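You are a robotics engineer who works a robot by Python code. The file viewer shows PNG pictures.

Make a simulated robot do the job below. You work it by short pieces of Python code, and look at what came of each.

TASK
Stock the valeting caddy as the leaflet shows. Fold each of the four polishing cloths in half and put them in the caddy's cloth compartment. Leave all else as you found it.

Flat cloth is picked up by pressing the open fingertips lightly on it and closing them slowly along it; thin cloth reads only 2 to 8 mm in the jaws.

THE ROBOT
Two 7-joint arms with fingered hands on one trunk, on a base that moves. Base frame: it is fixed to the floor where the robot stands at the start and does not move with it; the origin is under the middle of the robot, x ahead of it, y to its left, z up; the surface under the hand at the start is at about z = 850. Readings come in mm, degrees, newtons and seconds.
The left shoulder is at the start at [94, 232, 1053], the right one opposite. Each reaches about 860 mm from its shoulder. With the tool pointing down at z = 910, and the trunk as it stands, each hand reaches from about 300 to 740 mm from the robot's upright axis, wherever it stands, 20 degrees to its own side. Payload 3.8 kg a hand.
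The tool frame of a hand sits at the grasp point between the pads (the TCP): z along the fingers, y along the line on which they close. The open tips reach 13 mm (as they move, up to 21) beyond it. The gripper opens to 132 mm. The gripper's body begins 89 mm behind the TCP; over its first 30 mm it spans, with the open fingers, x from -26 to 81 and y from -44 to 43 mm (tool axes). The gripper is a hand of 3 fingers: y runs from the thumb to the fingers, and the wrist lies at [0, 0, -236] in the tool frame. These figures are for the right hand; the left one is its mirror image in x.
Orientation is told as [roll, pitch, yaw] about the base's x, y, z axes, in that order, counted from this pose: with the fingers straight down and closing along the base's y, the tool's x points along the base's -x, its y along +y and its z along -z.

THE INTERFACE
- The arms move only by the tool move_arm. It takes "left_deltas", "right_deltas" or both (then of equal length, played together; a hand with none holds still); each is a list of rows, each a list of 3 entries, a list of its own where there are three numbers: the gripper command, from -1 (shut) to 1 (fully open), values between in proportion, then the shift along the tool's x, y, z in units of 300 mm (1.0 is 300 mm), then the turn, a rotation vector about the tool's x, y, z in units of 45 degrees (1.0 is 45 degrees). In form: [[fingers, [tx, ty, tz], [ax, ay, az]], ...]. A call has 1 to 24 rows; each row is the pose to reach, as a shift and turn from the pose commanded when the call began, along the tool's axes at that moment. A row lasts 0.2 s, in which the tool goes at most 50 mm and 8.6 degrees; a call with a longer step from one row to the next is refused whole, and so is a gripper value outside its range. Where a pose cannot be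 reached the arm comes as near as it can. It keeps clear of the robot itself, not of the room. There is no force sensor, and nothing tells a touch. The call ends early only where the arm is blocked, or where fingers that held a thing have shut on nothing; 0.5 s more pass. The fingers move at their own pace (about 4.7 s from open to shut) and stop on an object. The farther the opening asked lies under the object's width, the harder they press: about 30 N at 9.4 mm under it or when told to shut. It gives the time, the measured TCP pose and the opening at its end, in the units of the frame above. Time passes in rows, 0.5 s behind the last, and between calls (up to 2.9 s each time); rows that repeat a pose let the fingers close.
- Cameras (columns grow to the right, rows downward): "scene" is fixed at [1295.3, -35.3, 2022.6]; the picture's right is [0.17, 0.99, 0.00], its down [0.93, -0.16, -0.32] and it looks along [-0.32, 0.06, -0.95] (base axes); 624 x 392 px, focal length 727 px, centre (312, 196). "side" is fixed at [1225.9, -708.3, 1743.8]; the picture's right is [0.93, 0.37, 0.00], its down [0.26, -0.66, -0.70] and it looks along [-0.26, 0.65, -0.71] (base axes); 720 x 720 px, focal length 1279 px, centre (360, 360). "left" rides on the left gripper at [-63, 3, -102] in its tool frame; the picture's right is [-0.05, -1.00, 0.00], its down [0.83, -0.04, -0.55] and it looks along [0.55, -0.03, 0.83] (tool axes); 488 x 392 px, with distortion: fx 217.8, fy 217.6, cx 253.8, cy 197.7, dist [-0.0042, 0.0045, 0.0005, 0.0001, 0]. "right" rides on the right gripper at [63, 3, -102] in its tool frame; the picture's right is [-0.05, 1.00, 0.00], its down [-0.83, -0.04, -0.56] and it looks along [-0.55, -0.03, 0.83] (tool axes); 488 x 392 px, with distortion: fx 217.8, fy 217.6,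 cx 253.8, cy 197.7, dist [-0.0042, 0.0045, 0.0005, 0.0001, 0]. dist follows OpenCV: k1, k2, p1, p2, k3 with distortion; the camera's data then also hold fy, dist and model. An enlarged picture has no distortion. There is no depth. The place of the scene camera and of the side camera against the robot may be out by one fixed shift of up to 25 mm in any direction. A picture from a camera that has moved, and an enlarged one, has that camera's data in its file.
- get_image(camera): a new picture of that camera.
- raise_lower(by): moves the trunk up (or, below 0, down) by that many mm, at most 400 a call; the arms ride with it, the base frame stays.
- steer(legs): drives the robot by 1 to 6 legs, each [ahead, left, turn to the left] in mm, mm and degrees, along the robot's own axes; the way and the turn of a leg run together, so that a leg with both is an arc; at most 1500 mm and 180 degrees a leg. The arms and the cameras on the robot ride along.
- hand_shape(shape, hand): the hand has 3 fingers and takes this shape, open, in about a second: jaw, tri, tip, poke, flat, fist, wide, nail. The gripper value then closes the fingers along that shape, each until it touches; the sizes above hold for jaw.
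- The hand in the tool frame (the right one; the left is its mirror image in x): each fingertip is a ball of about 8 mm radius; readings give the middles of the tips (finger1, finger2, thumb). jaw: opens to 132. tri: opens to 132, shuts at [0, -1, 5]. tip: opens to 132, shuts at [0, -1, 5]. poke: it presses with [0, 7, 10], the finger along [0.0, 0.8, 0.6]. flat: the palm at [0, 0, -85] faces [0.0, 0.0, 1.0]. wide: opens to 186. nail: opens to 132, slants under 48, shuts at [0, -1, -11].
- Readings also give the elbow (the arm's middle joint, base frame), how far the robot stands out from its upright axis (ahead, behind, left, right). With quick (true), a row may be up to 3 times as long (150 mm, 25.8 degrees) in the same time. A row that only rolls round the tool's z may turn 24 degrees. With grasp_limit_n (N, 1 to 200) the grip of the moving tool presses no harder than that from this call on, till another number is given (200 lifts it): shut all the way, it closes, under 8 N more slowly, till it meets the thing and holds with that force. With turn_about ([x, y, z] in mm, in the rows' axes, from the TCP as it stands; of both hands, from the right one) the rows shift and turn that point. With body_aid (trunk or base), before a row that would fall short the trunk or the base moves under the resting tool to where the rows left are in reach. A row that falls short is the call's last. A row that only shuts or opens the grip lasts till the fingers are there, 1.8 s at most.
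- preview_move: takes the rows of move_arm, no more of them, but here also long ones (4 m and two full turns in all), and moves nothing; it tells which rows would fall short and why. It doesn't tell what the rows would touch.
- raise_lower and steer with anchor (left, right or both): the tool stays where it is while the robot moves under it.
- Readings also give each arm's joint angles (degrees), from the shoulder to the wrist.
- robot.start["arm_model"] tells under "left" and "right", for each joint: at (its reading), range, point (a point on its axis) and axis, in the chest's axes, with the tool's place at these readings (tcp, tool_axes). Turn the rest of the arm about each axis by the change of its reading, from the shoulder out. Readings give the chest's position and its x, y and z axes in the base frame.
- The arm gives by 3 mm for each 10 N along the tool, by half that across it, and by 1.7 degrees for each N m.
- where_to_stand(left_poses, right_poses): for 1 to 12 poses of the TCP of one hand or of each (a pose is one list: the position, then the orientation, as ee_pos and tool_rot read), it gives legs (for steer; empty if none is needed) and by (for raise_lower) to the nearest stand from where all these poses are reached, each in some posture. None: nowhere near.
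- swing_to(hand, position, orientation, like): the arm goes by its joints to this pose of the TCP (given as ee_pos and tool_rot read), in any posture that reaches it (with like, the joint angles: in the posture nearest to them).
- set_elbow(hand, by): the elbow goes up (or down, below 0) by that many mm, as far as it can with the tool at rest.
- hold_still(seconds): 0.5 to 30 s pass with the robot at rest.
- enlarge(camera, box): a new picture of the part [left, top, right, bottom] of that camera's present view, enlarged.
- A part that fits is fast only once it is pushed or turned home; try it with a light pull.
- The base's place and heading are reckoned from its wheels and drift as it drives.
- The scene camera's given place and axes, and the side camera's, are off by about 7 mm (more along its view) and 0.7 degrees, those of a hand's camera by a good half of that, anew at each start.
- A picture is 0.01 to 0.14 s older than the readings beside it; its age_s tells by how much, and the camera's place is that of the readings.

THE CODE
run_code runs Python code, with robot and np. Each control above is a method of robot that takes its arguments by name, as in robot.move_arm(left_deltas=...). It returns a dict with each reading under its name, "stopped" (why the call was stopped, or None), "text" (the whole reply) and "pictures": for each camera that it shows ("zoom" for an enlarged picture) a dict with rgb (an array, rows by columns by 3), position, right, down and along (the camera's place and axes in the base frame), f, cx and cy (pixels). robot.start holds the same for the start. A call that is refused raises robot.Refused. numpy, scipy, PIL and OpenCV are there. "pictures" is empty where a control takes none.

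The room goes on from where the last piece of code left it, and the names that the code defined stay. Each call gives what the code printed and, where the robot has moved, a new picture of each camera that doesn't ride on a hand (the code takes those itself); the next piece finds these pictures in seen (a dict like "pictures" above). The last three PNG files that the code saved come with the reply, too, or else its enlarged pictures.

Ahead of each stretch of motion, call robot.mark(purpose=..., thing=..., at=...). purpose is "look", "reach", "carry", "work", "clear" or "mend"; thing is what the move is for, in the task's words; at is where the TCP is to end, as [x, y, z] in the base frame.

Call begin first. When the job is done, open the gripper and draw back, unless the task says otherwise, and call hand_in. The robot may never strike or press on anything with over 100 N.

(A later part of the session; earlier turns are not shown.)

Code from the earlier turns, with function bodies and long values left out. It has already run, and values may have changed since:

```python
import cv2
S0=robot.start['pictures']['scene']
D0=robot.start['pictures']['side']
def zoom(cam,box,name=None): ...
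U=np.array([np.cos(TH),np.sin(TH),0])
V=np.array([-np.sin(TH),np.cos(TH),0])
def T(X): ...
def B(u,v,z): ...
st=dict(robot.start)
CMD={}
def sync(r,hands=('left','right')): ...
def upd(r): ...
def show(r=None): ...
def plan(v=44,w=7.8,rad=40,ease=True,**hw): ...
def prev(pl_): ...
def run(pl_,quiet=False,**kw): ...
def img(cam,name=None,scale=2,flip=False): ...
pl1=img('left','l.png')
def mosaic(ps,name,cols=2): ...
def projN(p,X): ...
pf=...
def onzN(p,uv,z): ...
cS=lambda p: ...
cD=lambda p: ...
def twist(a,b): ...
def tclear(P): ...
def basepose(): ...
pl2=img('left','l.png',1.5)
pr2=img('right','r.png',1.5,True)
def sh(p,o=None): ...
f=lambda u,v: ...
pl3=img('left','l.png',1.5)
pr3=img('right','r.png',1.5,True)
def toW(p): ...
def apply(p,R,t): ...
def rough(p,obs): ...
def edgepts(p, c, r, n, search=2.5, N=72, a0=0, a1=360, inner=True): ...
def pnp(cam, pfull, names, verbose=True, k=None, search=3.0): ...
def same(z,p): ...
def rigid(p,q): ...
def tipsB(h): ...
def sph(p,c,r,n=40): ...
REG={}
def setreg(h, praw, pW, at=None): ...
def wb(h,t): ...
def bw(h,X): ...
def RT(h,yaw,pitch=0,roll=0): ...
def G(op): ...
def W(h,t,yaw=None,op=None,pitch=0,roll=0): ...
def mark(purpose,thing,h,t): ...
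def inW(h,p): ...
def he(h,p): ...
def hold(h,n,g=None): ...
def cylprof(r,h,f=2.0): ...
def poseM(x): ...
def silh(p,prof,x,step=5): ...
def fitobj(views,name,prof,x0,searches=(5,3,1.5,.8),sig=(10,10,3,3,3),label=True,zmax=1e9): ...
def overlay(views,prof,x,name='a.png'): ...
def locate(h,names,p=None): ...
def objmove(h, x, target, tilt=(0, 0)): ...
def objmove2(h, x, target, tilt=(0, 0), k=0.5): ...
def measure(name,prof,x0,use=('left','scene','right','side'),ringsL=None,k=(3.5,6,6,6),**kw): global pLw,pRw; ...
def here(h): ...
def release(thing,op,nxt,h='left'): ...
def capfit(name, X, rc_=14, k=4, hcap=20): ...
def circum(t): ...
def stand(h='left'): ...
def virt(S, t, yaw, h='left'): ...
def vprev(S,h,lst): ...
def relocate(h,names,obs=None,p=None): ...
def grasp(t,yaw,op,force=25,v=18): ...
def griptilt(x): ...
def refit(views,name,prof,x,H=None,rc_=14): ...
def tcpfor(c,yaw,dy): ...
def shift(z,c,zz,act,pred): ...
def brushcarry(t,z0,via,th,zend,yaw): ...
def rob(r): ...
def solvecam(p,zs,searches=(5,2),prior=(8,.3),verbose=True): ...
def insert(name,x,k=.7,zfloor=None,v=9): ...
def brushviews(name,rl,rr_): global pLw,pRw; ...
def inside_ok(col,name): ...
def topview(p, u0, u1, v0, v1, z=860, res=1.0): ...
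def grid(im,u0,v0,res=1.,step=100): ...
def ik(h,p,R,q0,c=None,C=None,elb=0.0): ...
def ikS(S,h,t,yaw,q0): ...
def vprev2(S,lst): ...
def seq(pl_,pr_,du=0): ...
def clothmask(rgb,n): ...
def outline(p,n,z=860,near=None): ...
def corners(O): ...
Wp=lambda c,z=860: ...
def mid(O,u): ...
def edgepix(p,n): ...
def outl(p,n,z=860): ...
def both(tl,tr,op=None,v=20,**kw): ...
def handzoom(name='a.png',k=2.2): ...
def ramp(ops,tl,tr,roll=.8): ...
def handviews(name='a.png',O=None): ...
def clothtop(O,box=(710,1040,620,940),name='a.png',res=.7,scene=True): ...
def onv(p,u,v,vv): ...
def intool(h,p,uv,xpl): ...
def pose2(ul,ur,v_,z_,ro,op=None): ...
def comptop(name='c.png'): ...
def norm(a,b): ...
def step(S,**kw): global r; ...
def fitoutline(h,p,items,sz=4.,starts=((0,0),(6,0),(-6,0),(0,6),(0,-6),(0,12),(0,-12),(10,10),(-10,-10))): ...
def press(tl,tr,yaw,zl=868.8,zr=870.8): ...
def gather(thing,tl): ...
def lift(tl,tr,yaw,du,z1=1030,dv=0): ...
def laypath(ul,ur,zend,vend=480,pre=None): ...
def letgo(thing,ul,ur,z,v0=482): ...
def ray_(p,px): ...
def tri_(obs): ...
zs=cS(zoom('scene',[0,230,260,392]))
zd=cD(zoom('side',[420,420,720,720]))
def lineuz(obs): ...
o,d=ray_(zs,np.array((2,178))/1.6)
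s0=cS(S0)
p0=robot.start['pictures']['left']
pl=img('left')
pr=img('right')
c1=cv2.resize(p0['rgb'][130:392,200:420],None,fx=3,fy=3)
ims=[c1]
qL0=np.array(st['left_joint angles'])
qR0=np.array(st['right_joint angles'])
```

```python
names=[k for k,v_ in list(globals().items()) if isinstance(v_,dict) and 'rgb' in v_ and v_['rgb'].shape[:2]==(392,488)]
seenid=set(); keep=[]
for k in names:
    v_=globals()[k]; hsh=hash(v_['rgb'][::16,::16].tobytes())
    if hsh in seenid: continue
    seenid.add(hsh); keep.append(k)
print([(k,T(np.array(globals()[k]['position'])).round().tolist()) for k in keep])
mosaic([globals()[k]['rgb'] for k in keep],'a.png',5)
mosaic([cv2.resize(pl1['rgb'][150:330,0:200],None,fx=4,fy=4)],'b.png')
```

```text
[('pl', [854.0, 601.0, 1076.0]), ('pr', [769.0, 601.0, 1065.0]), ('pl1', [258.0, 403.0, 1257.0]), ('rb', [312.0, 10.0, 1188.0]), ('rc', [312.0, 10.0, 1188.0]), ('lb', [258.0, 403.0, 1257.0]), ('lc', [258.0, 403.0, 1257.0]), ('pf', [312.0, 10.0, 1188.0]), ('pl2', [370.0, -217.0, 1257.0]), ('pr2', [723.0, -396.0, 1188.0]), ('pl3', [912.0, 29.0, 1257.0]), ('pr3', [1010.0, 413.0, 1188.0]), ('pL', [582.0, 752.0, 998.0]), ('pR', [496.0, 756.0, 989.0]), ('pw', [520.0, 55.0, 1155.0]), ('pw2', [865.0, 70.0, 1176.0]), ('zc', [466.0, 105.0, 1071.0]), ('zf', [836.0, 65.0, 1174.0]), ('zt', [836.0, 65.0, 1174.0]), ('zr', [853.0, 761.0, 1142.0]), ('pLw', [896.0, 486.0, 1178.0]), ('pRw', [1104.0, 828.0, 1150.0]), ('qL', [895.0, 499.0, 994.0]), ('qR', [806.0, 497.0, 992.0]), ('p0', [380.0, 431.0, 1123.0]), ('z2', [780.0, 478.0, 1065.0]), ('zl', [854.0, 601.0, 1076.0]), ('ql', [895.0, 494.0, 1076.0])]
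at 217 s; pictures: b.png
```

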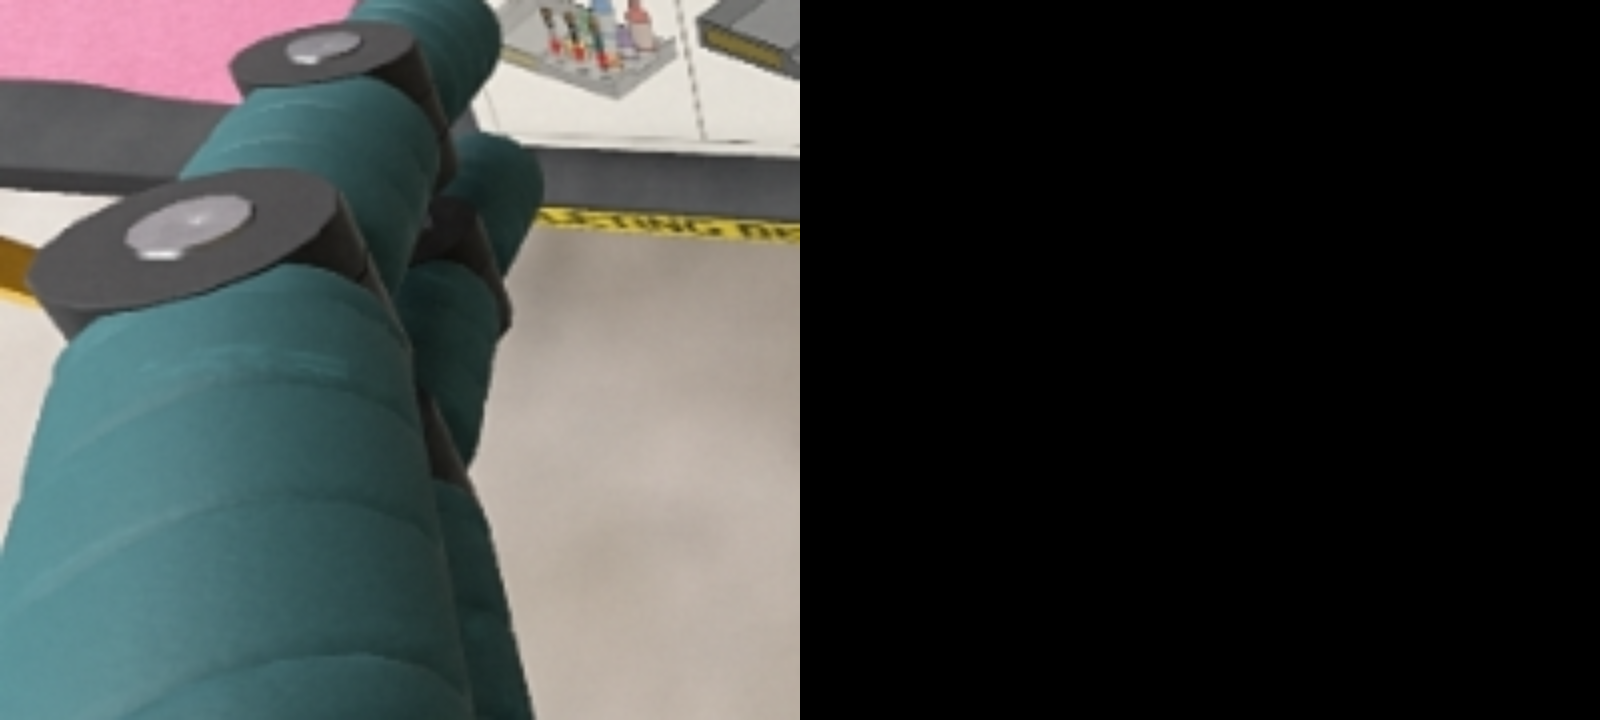

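```python
print('near foot',[T(onzN(pl1,np.array([px]),0)[0]).round() for px in[(339,265),(339,258)]])
for px in[(0,225.5),(8,227),(0,209),(10,212)]:
    X=onzN(pl1,np.array([px]),0)[0]; o=np.array(pl1['position']); a,b=T(o),T(X)
    print(px,[(a+(b-a)*(u_-a[0])/(b[0]-a[0])).round() for u_ in(410,430,450,470)])
im=cv2.resize(pl1['rgb'],None,fx=3,fy=3)
for u_,v_,c in((425,-193,(255,0,0)),(425,-153,(255,0,0)),(425,1205,(0,0,255)),(465,1205,(0,255,255)),(425,1245,(0,0,255))):
    for z_ in range(0,850,40):
        x_,y_=projN(pl1,B(u_,v_,z_))[0]*3
        if abs(x_)<3000: cv2.circle(im,(int(x_),int(y_)),3,c,-1)
mosaic([im],'b.png')
mosaic([globals()[k]['rgb'] for k in('pL','pR','pLw','pRw','zr','pf')],'d.png',3)
```

```text
near foot [array([ 428., -121.,    0.]), array([ 467., -126.,    0.])]
(0, 225.5) [array([ 410., 1057.,  676.]), array([ 430., 1143.,  599.]), array([ 450., 1229.,  523.]), array([ 470., 1315.,  446.])]
(8, 227) [array([ 410., 1049.,  663.]), array([ 430., 1134.,  585.]), array([ 450., 1219.,  506.]), array([ 470., 1305.,  428.])]
(0, 209) [array([410., 922., 811.]), array([430., 991., 752.]), array([ 450., 1059.,  693.]), array([ 470., 1128.,  634.])]
(10, 212) [array([410., 919., 793.]), array([430., 987., 732.]), array([ 450., 1055.,  671.]), array([ 470., 1123.,  610.])]
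at 217 s; pictures: d.png
```

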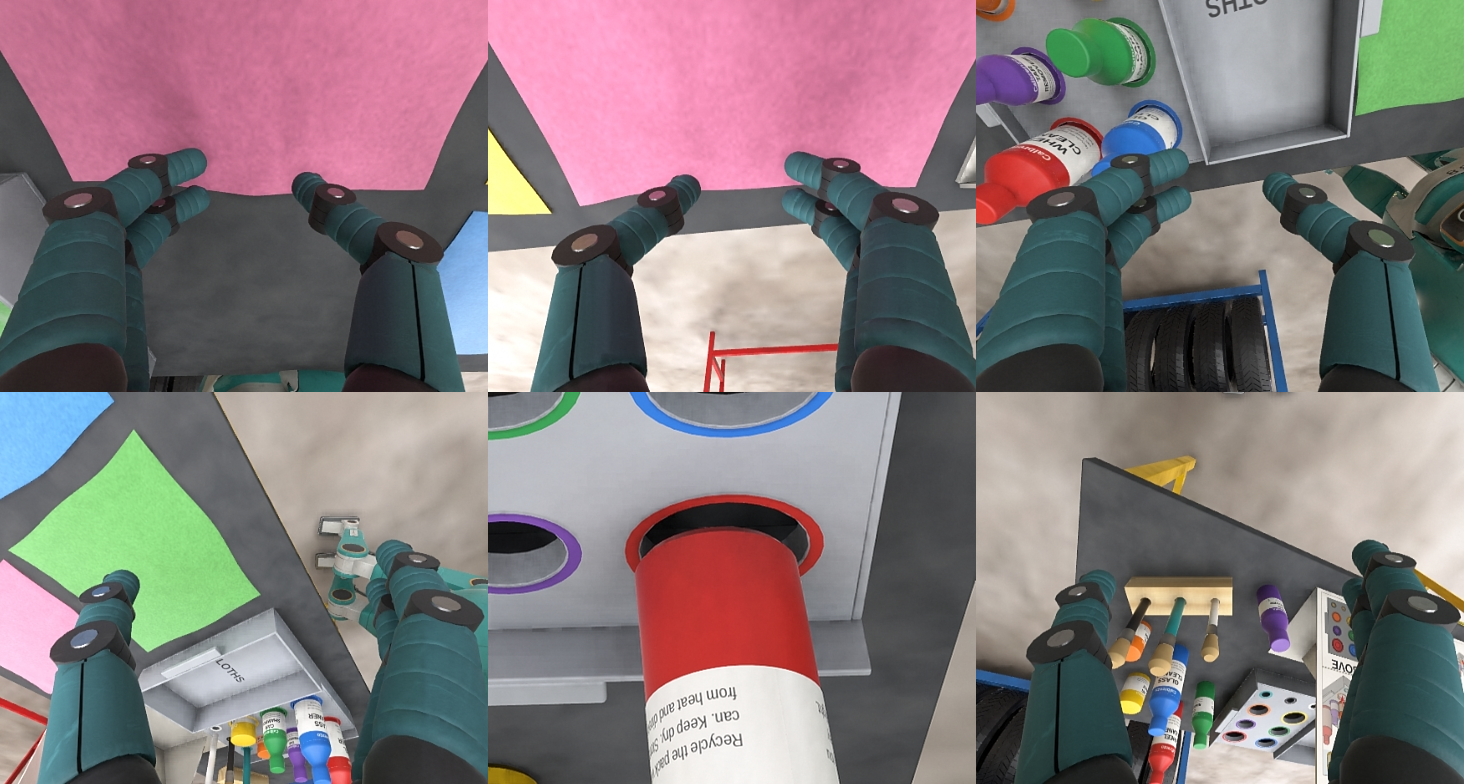

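```python
ims=[]
for p,box in((pf,(400,150,488,240)),(pl1,(0,180,88,270)),(pf,(130,40,240,130))):
    k=7; im=cv2.resize(p['rgb'][box[1]:box[3],box[0]:box[2]],None,fx=k,fy=k,interpolation=cv2.INTER_CUBIC)
    for u_,v_,c in((428,1000,(255,0,0)),(428,1100,(0,160,0)),(428,1200,(0,0,255)),(428,-160,(255,0,255)),(428,-120,(255,0,255))):
        for z_ in range(0,850,25):
            x_,y_=(projN(p,B(u_,v_,z_))[0]-box[:2])*k
            if abs(x_)<3000: cv2.circle(im,(int(x_),int(y_)),3,c,-1)
    ims.append(im)
mosaic(ims,'e.png',3)
```

```text
at 217 s; pictures: none, as the robot has not moved
```

```python
import os; print([(f_,os.path.getsize(f_)) for f_ in os.listdir('.') if f_.endswith('.png')])
print([i.shape for i in ims]); mosaic(ims,'a.png',3)
```

```text
[('r.png', 471350), ('a.png', 6392695), ('c.png', 1094974), ('d.png', 1359465), ('l.png', 475436), ('e.png', 638405), ('b.png', 1408901)]
[(630, 616, 3), (630, 616, 3), (630, 770, 3)]
at 217 s; pictures: none, as the robot has not moved
```

```python
mosaic(ims,'a.png',2)
```

```text
at 217 s; pictures: a.png
```

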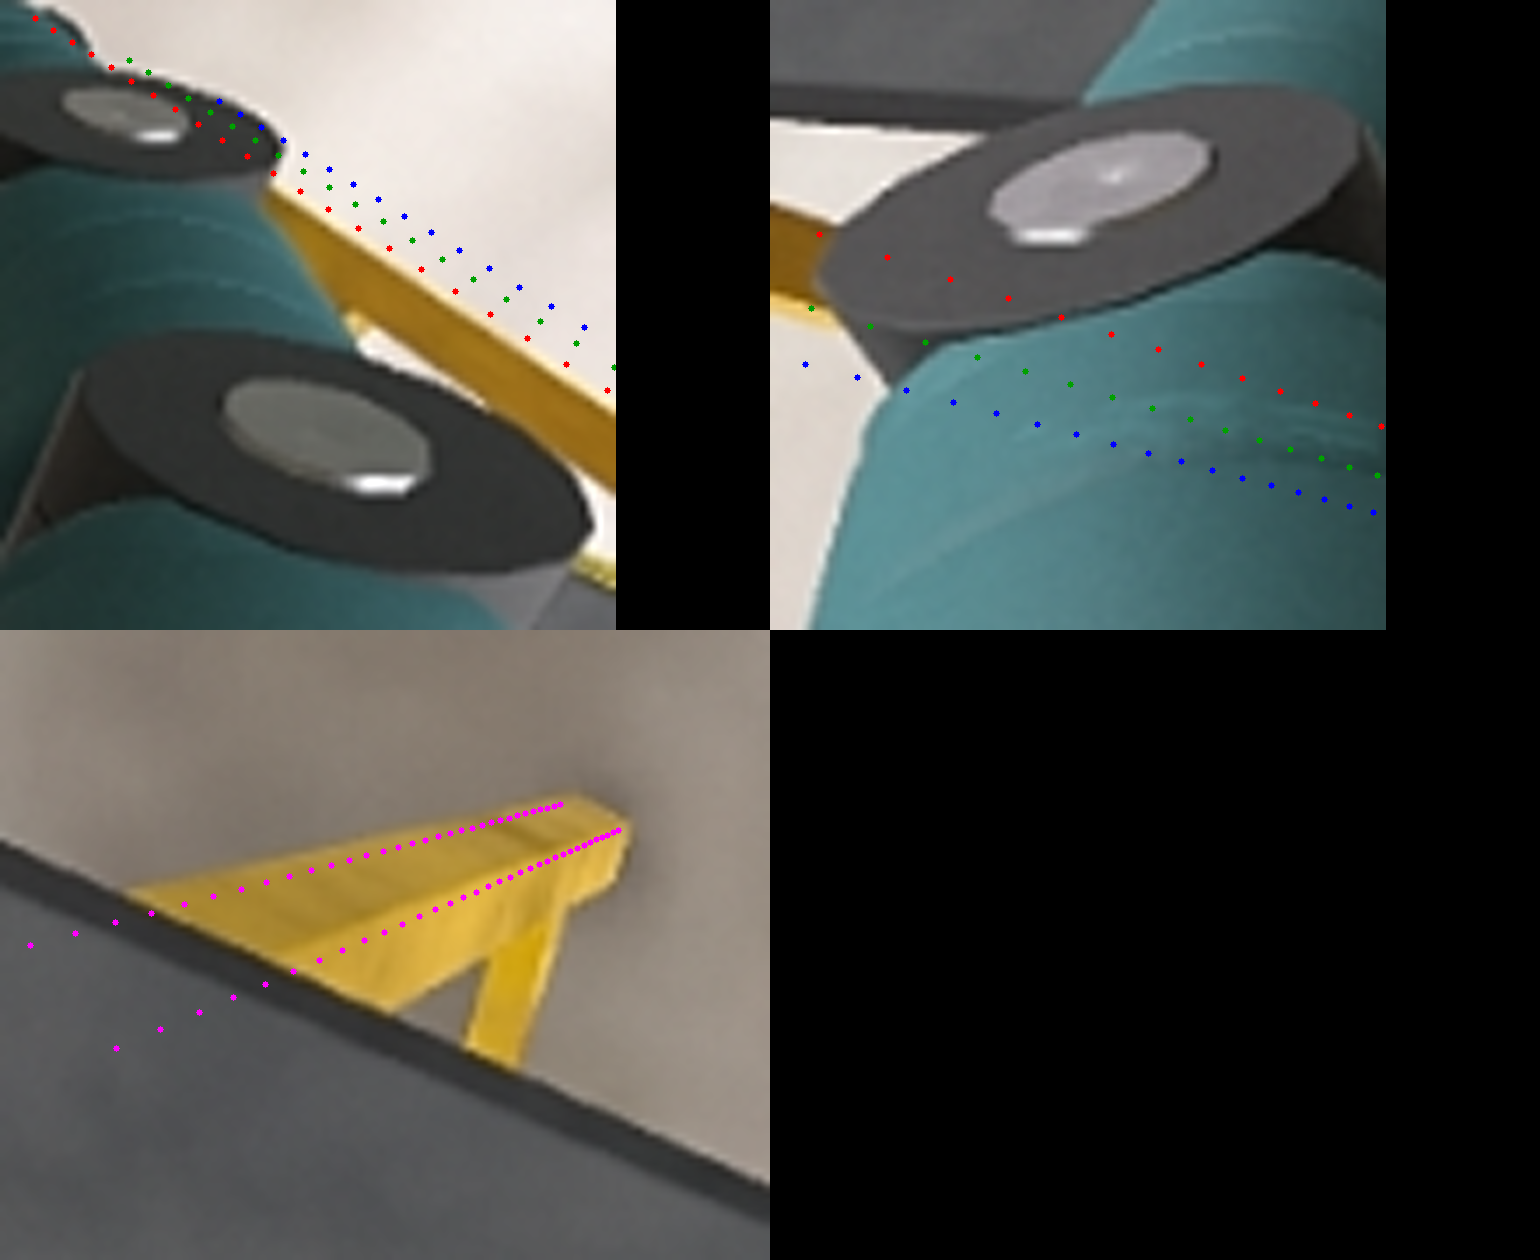

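```python
s0=cS(S0); zs=cS(zoom('scene',[0,230,260,392])); zd=cD(zoom('side',[420,420,720,720]))
E=[]
for px in[(100,200),(400,296),(700,390)]: E.append(T(onzN(zs,np.array([px])/1.6,857.5)[0]))
for px in[(2,686),(362,378),(718,75)]: E.append(T(onzN(zd,np.array([px]),857.5)[0]))
q=inW('left',he('left',pl))
for px in[(5,426),(100,432),(480,455),(580,461),(850,476),(940,481)]: E.append(T(onzN(q,np.array([px])/2,857.5)[0]))
E=np.array(E); print(E.round()); cf=np.polyfit(E[:,1],E[:,0],1); print(cf,np.degrees(cf[0]),[round(np.polyval(cf,v_)) for v_ in(205,802,921,1100,1250)])
q=inW('right',he('right',pr)); print([T(onzN(q,np.array([px])/2,857.5)[0]).round() for px in[(5,652),(120,645),(340,635),(490,627)]])
```

```text
[[1072.   -7.  858.]
 [1078.  130.  858.]
 [1082.  264.  858.]
 [1077.  243.  858.]
 [1081.  418.  858.]
 [1085.  622.  858.]
 [1076.  283.  858.]
 [1078.  344.  858.]
 [1083.  597.  858.]
 [1084.  663.  858.]
 [1087.  843.  858.]
 [1087.  902.  858.]]
[   0. 1074.] 0.8783580802818924 [1077, 1086, 1088, 1091, 1093]
[array([ 420., 1095.,  858.]), array([416., 993., 858.]), array([405., 793., 858.]), array([400., 654., 858.])]
at 217 s; pictures: 650_zoom.png, 651_zoom.png
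```

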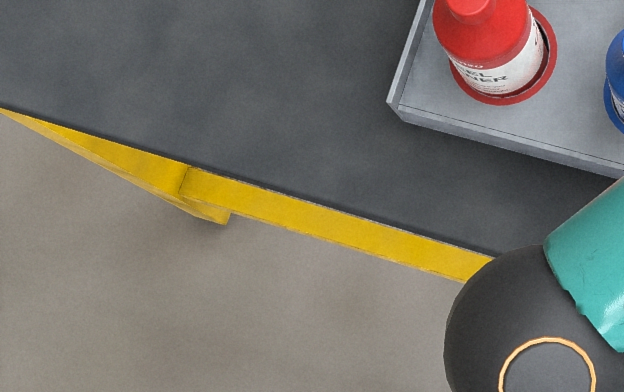

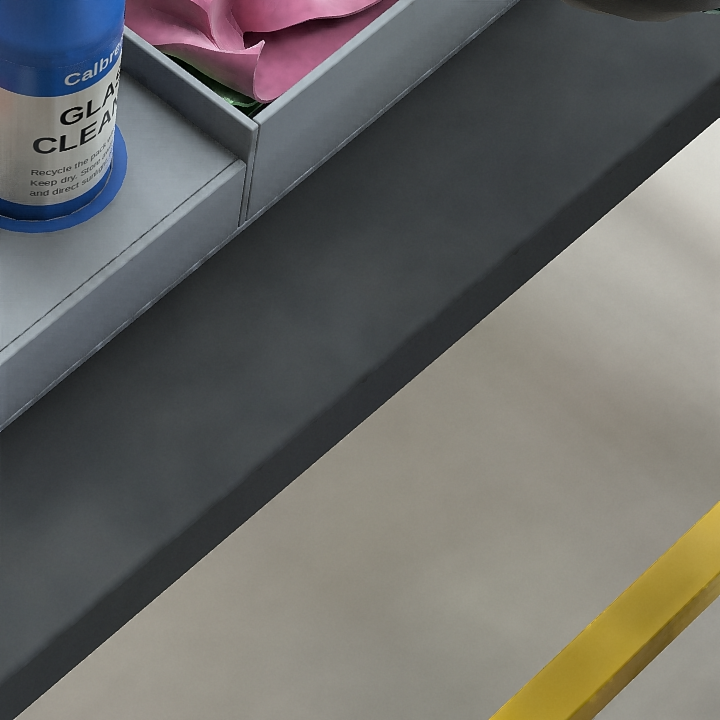

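```python
SA=(1261,925,172)
a=norm(stand(),206); m_=(1261,925,a[2]-2)
legs=[twist(a,m_),twist(m_,SA)]; print(np.round(legs,1))
vprev2(SA,[[((590,970,900),90),((590,1188,900),90)],[((590,970,868),90),((590,1188,868),90)]])
for h,t_,q0 in(('left',(590,970,868),qL0),('right',(590,1188,860),qR0)): ikS(SA,h,t_,90,q0)
mark('mend','step clear of the bench and face the yellow polishing cloth','left',(590,970,870))
r=robot.steer(legs=[[float(x) for x in l] for l in legs]); upd(r); sync(r); show(r); print(norm(stand(),172),here('left'),here('right'))
handviews('a.png')
```

```text
[[-22.9   7.1  -2. ]
 [  0.    0.  -32.4]]
['every row is in reach']
   left (590, 970, 868) rf [671.  49.] q [ 128.   27.  -87.   36.  -76.   91. -136.] err 0.1 elbow [ 825.  785. 1090.]
   right (590, 1188, 860) rf [ 701. -167.] q [124.  36. -85.  31. 100. -92.  14.] err 0.0 elbow [ 885. 1233. 1079.]
t 220.0 stopped None base [1484.7, 344.9, 149.6] chest [1443.2, 370.0, 1036.6] trunk [-337.0, 144.0]
  left [1070.6, 413.4, 974.2] [1.9, -0.1, 121.9] open 20.8 q [140.0, 75.2, -78.3, 123.8, -61.8, 94.1, -37.5] elb [996.2, 131.0, 1182.0]
  right [961.6, 591.2, 963.7] [2.0, 0.1, 122.1] open 22.3 q [136.6, 27.9, -78.0, 56.9, 105.1, -97.1, -2.6] elb [1237.0, 715.0, 1145.0]
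(np.float64(1257.5894311936088), np.float64(925.8697820464402), np.float64(171.30557139118696)) [847.5 836.4 974.7] [678.6 959.3 975.4]
at 220 s; pictures: scene, side, a.png
```

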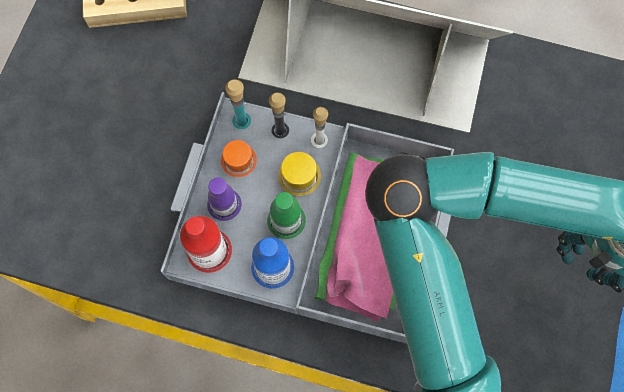

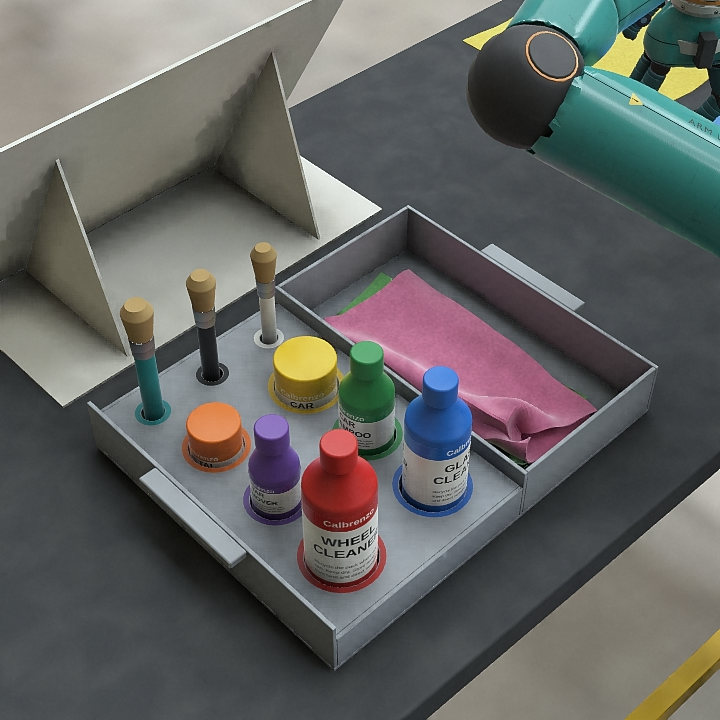

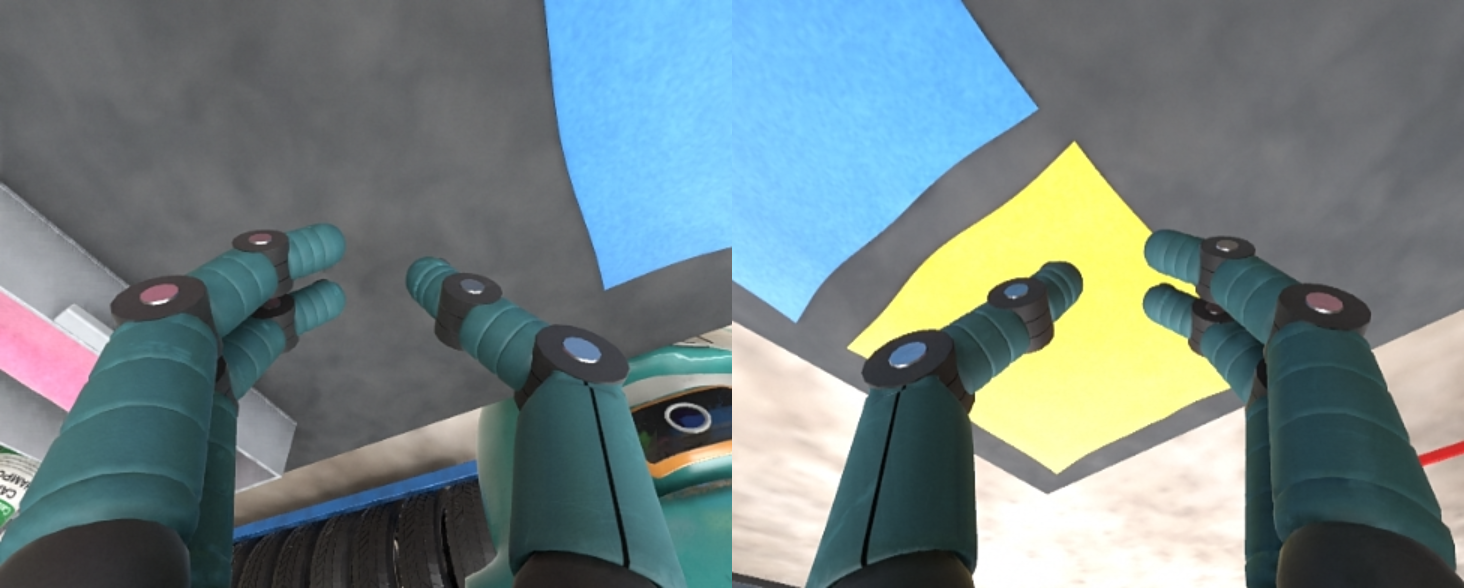

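```python
pl=img('left');pr=img('right')
d0=cD(D0); s0=cS(S0)
Oy=outl(d0,'yellow'); Oy=Oy[(Oy[:,0]<740)&(Oy[:,1]>900)]; Ob=np.r_[outl(d0,'blue'),outl(s0,'blue')]; Ob=Ob[(Ob[:,0]>730)&(Ob[:,1]>900)]
qL=inW('left',he('left',pl)); qR=inW('right',he('right',pr))
box=(420,1060,880,1270); res=.7
def showO(lst,name='a.png',box=box,res=res):
    im=grid(np.full((int((box[1]-box[0])/res),int((box[3]-box[2])/res),3),40,np.uint8),box[0],box[2],res,50)
    for O,c in lst:
        for u,v in O: cv2.circle(im,(int((v-box[2])/res),int((u-box[0])/res)),1,c,-1)
    return im
im=showO([(Oy,(255,255,0)),(Ob,(0,200,255)),(outl(qR,'yellow'),(255,0,0)),(outl(qR,'blue'),(255,0,0)),(outl(qL,'blue'),(0,255,0))])
mosaic([im,grid(topview(qR,*box,res=res),box[0],box[2],res,50),grid(topview(qL,*box,res=res),box[0],box[2],res,50)],'a.png',3)
```

```text
at 220 s; pictures: a.png
```

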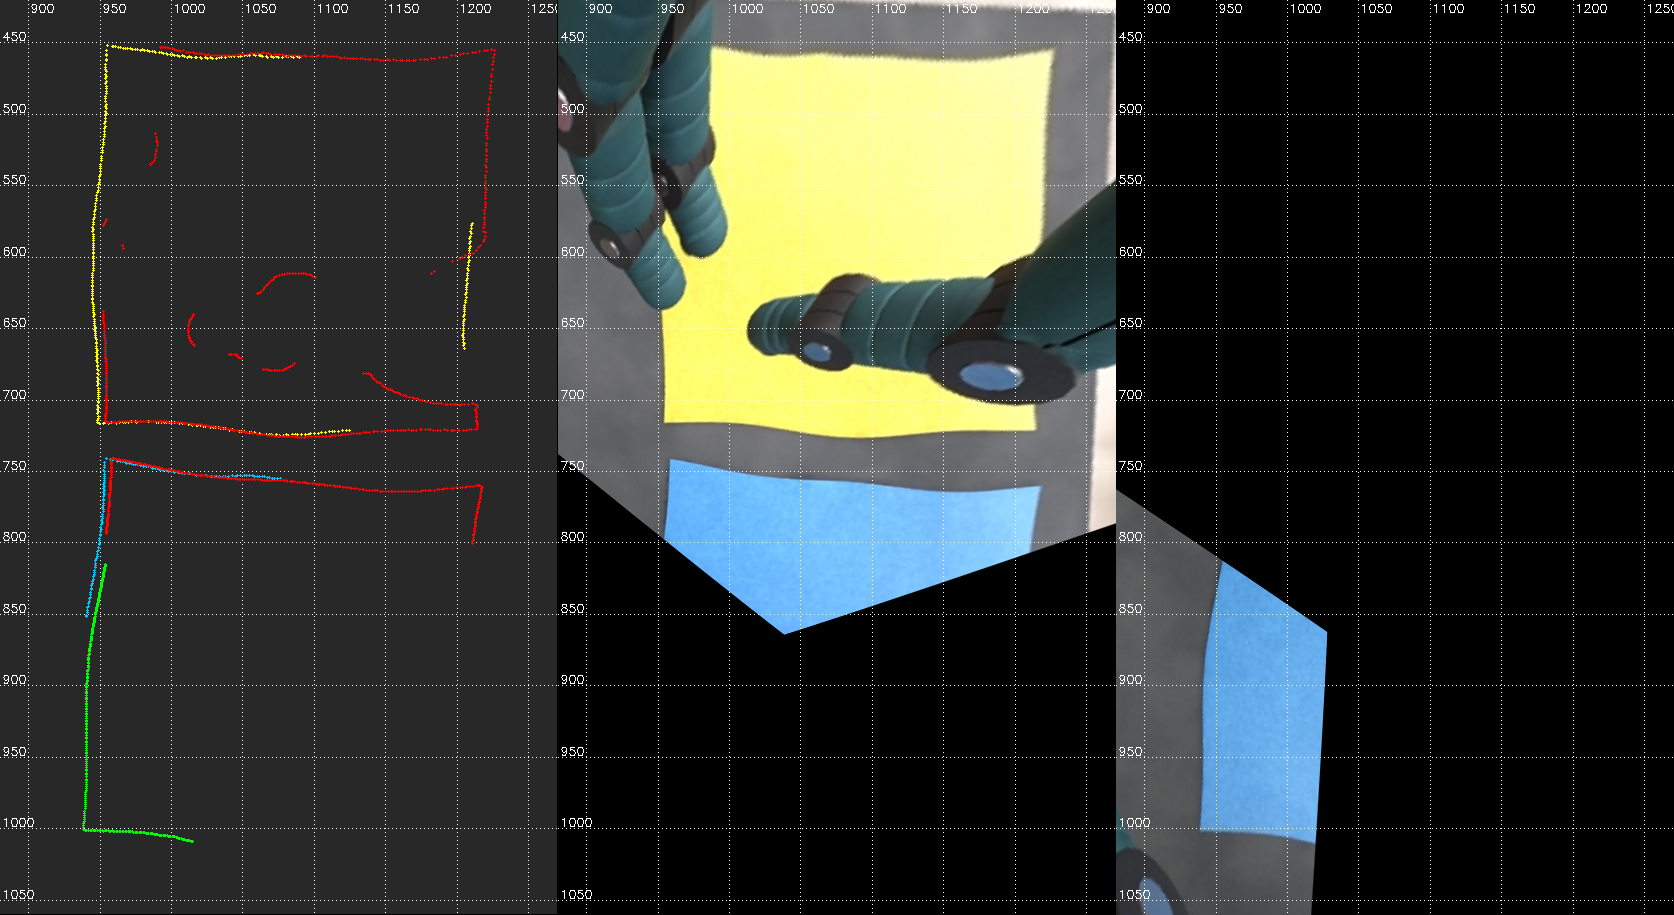

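```python
for h in('left','right'): REG[h][1]=REG[h][1]+B(0,-5,0)
qR=inW('right',he('right',pr)); a_=outl(qR,'yellow')
ex=a_[((a_[:,0]<470)&(a_[:,1]>1090))|((a_[:,1]>1205)&((a_[:,0]<578)|(a_[:,0]>705)))|((a_[:,0]>715)&(a_[:,1]>1125))]
ex[:,1]-=np.where(ex[:,1]>1100,2.5,0)
OYf=np.r_[Oy,ex]
b_=outl(qR,'blue'); b2=outl(inW('left',he('left',pl)),'blue'); OBf=np.r_[b_,b2]
PL,PR,YW=(585,967),(589,1189),89
print(here('left'),here('right'))
P=plan(left=[W('left',(712,887,955),117,36,0,1),W('left',(*PL,900),YW,46,0,.8)],right=[W('right',(632,1082,955),117,36,0,1),W('right',(*PR,900),YW,46,0,.8)],v=40,rad=120)
rr=prev(P); print(len(P['left']),min(np.linalg.norm(a[0]-b[0]) for a,b in zip(P['left'],P['right'])))
if 'every row' in rr['text']:
    mark('reach','yellow polishing cloth','left',(*PL,870)); run(P)
    E0={h:st[h+'_ee_pos'][2]-CMD[h][0][2] for h in('left','right')}; print(E0)
    handviews('a.png',OYf)
else: print(rr['text'])
```

```text
[847.5 831.4 974.7] [678.6 954.3 975.4]
9 rows; every row is in reach
left fingertips at the last pose, as now bent (base frame): [[864.0, 655.0, 894.0], [854.0, 633.0, 894.0], [895.0, 629.0, 895.0]]
right fingertips at the last pose, as now bent (base frame): [[942.0, 839.0, 883.0], [952.0, 861.0, 883.0], [983.0, 835.0, 884.0]]
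9 202.61079414983521
left err [0.  0.5 0.2] [-0.2 -0.1 -0.1]
right err [ 0.6  0.6 -0.1] [-0.2 -0.   0.1]
t 222.2 stopped None base [1484.7, 344.9, 149.6] chest [1443.3, 370.2, 1036.6] trunk [-337.0, 144.0]
  left [876.9, 637.0, 899.7] [0.6, 0.1, 67.2] open 44.3 q [128.8, 29.3, -80.9, 37.4, -81.1, 95.4, -135.9] elb [1021.9, 375.9, 1100.9]
  right [965.5, 843.0, 888.2] [0.7, 0.2, 67.5] open 45.6 q [125.9, 37.1, -83.1, 33.1, 99.8, -94.1, 15.5] elb [1259.1, 778.0, 1093.9]
{'left': np.float64(0.2462649511045356), 'right': np.float64(-0.10528344879469387)}
at 222 s; pictures: scene, side, a.png
```

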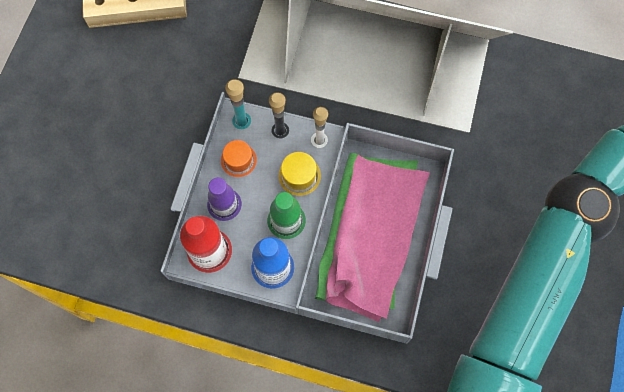

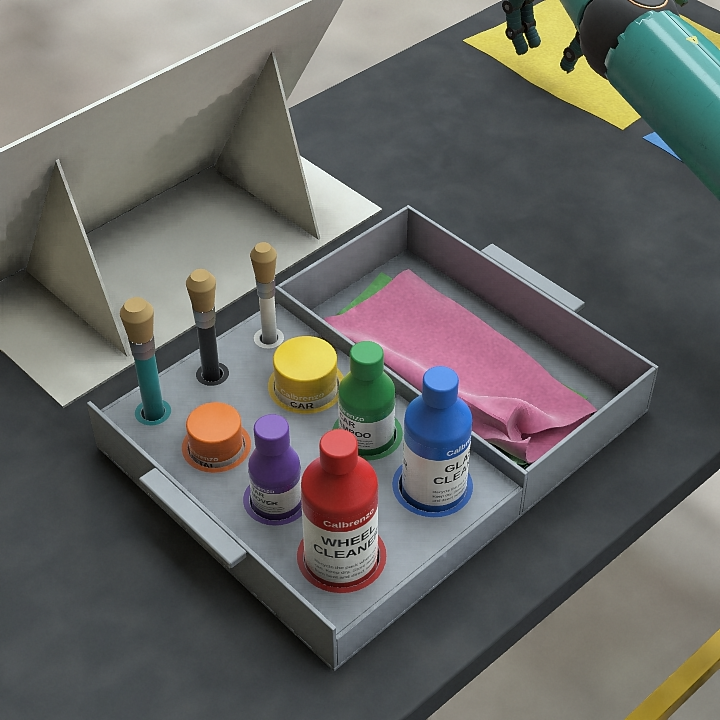

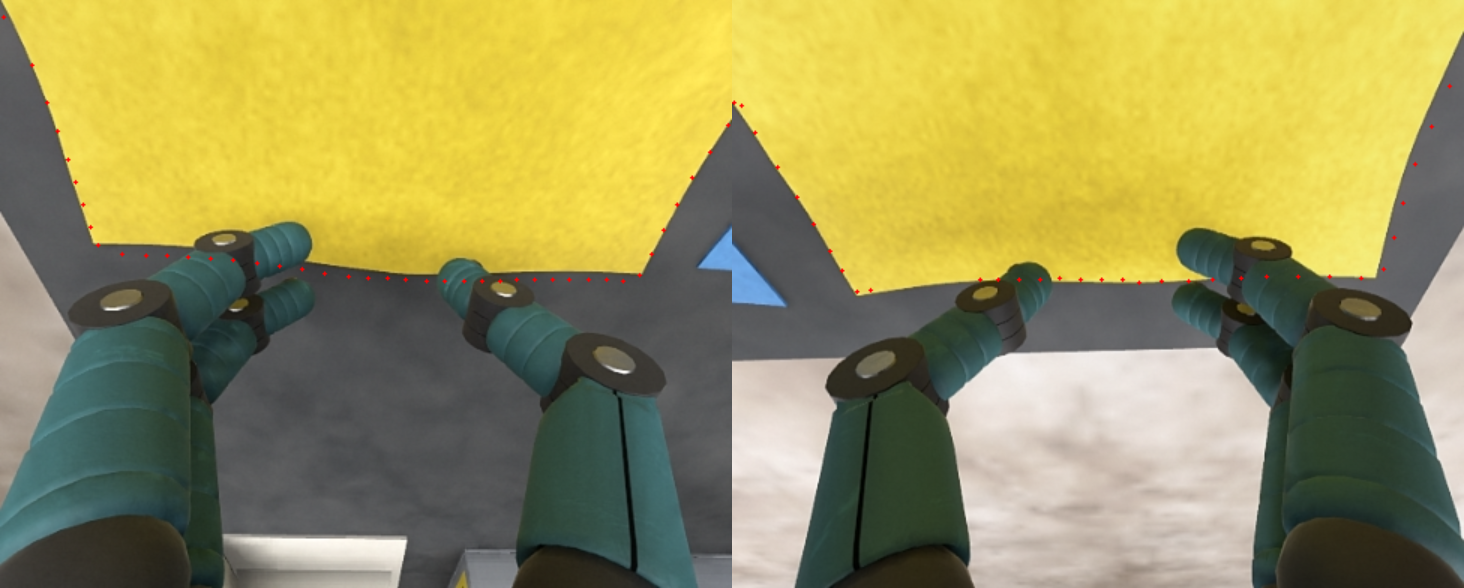

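```python
pL,pR=img('left'),img('right')
print(REG['left'][1],REG['right'][1])
qL=fitoutline('left',pL,[('yellow',OYf)],sz=3.); qR=fitoutline('right',pR,[('yellow',OYf)],sz=3.)
for q,pts in((qL,[(93,243),(643,274)]),(qR,[(857-732,295),(1376-732,277)])):
    c=np.array([T(onzN(q,np.array([px])/1.5,860)[0]) for px in pts]); print(c.round(1),c.mean(0).round(1),np.linalg.norm(c[0]-c[1]).round(1))
a_,b_=outl(qL,'yellow'),outl(qR,'yellow')
print('edge v',a_[(abs(a_[:,0]-585)<15)&(a_[:,1]<955)][:,1].mean(),b_[(abs(b_[:,0]-589)<15)&(b_[:,1]>1200)][:,1].mean())
mosaic([showO([(OYf,(255,255,0)),(a_,(0,255,0)),(b_,(255,0,0))],box=(420,760,900,1260),res=.5)],'a.png',1)
```

```text
[26.6 44.3  0.5] [23.5 44.3 11.7]
left fix [-0.5 -5.2 -0.3] yaw 0.30 tcp [584.7 962.3 900. ] zoff 0.3
right fix [-2.5 -1.9  2.1] yaw -0.43 tcp [ 587.3 1187.8  902. ] zoff 13.8
[[451.  954.1 860. ]
 [716.9 948.7 860. ]] [583.9 951.4 860. ] 266.0
[[ 720.9 1206.5  860. ]
 [ 454.5 1217.9  860. ]] [ 587.7 1212.2  860. ] 266.7
edge v 944.8857888635632 1209.9006147843897
at 222 s; pictures: a.png
```

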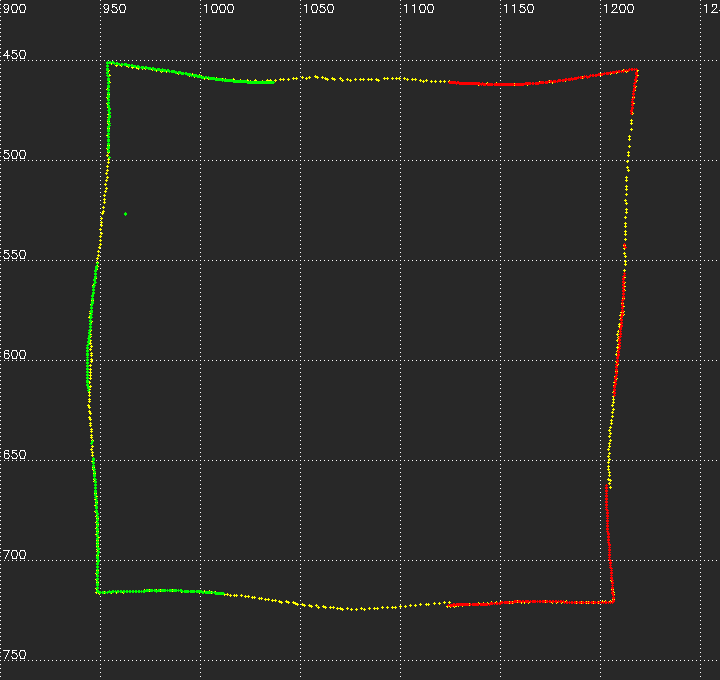

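```python
PL,PR,YW=(585.5,966.5),(589,1188.5),89
press(PL,PR,YW,zl=868.8,zr=872.2)
handzoom('a.png')
```

```text
left err [-0.5  0.4  3.3] [0.2 0.4 0.3]
right err [0.6 0.9 2.5] [-0.1  0.  -0.3]
t 223.7 stopped None base [1484.7, 344.9, 149.6] chest [1443.9, 369.7, 1036.7] trunk [-337.0, 144.0]
  left [878.8, 641.0, 871.8] [1.2, 0.0, 67.3] open 45.0 q [126.3, 29.3, -81.3, 39.8, -82.0, 92.2, -134.1] elb [1018.1, 374.1, 1086.8]
  right [967.9, 844.0, 860.9] [0.8, 0.1, 67.5] open 45.9 q [123.1, 38.4, -82.6, 36.9, 98.8, -91.5, 17.3] elb [1262.8, 786.8, 1080.9]
give {'left': np.float64(3.0), 'right': np.float64(2.6)} [584.9 966.7 872.1] [ 589.2 1189.6  874.7]
at 224 s; pictures: scene, side, a.png
```

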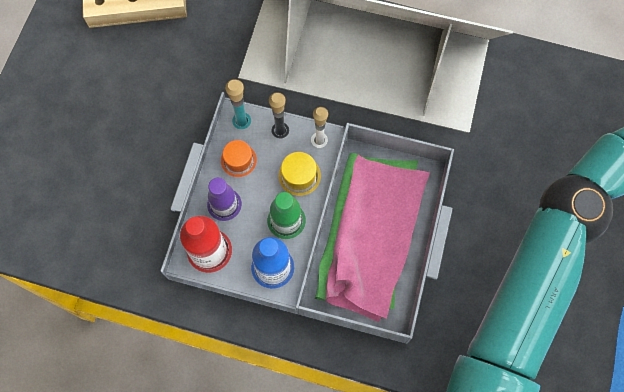

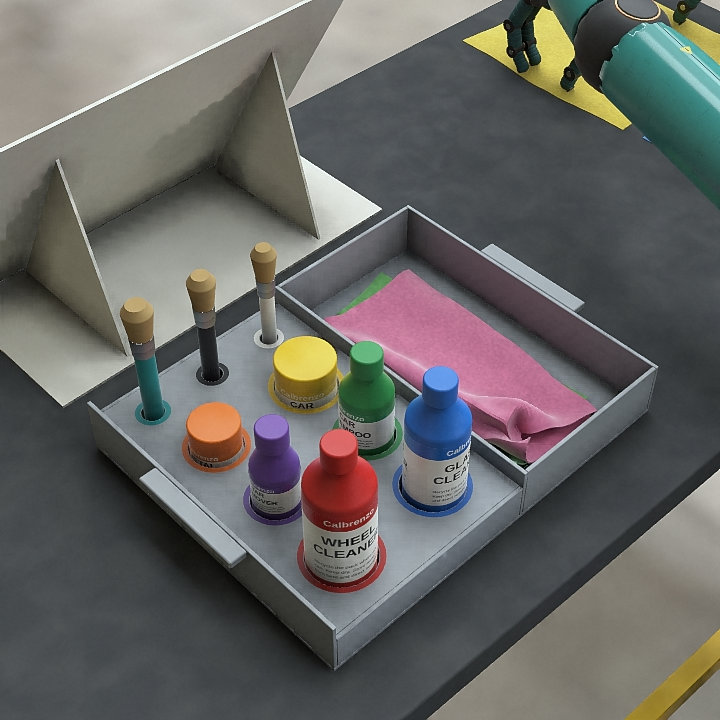

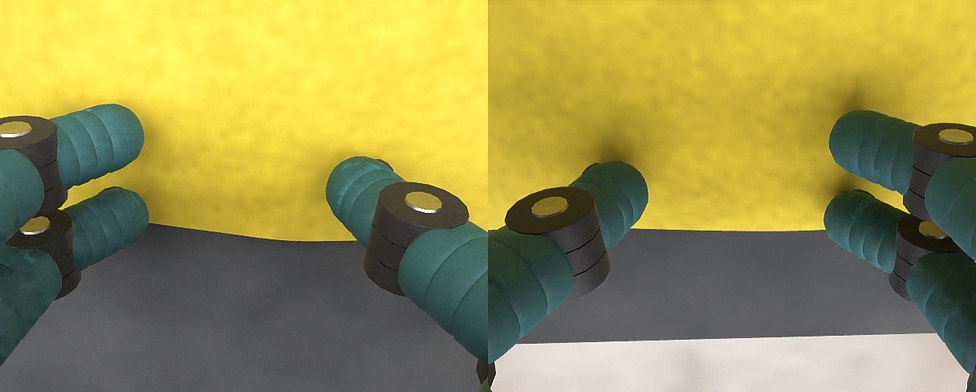

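```python
gather('yellow polishing cloth',(*PL,870))
handviews('a.png',OYf)
```

```text
left err [0.9 0.7 3.5] [0.  0.  0.2]
right err [0.3 0.1 1.9] [-0.2  0.1 -0.3]
t 227.5 stopped None base [1484.7, 344.9, 149.6] chest [1443.6, 369.9, 1036.6] trunk [-337.0, 144.0]
  left [880.2, 641.3, 870.8] [0.8, 0.0, 67.2] open 7.8 q [126.3, 29.2, -81.3, 39.6, -81.8, 92.4, -134.3] elb [1018.1, 374.1, 1086.8]
  right [967.6, 843.2, 859.1] [0.8, 0.2, 67.5] open 9.6 q [123.0, 38.5, -82.6, 37.3, 98.8, -91.2, 17.5] elb [1264.1, 788.0, 1080.1]
[[-12.0, 6.7, 3.0], [11.6, 6.6, 2.7], [0.2, -5.0, -0.2]] [[12.0, 8.5, 3.7], [-12.2, 8.2, 2.1], [0.1, -3.9, 0.0]]
at 227 s; pictures: scene, side, a.png
```

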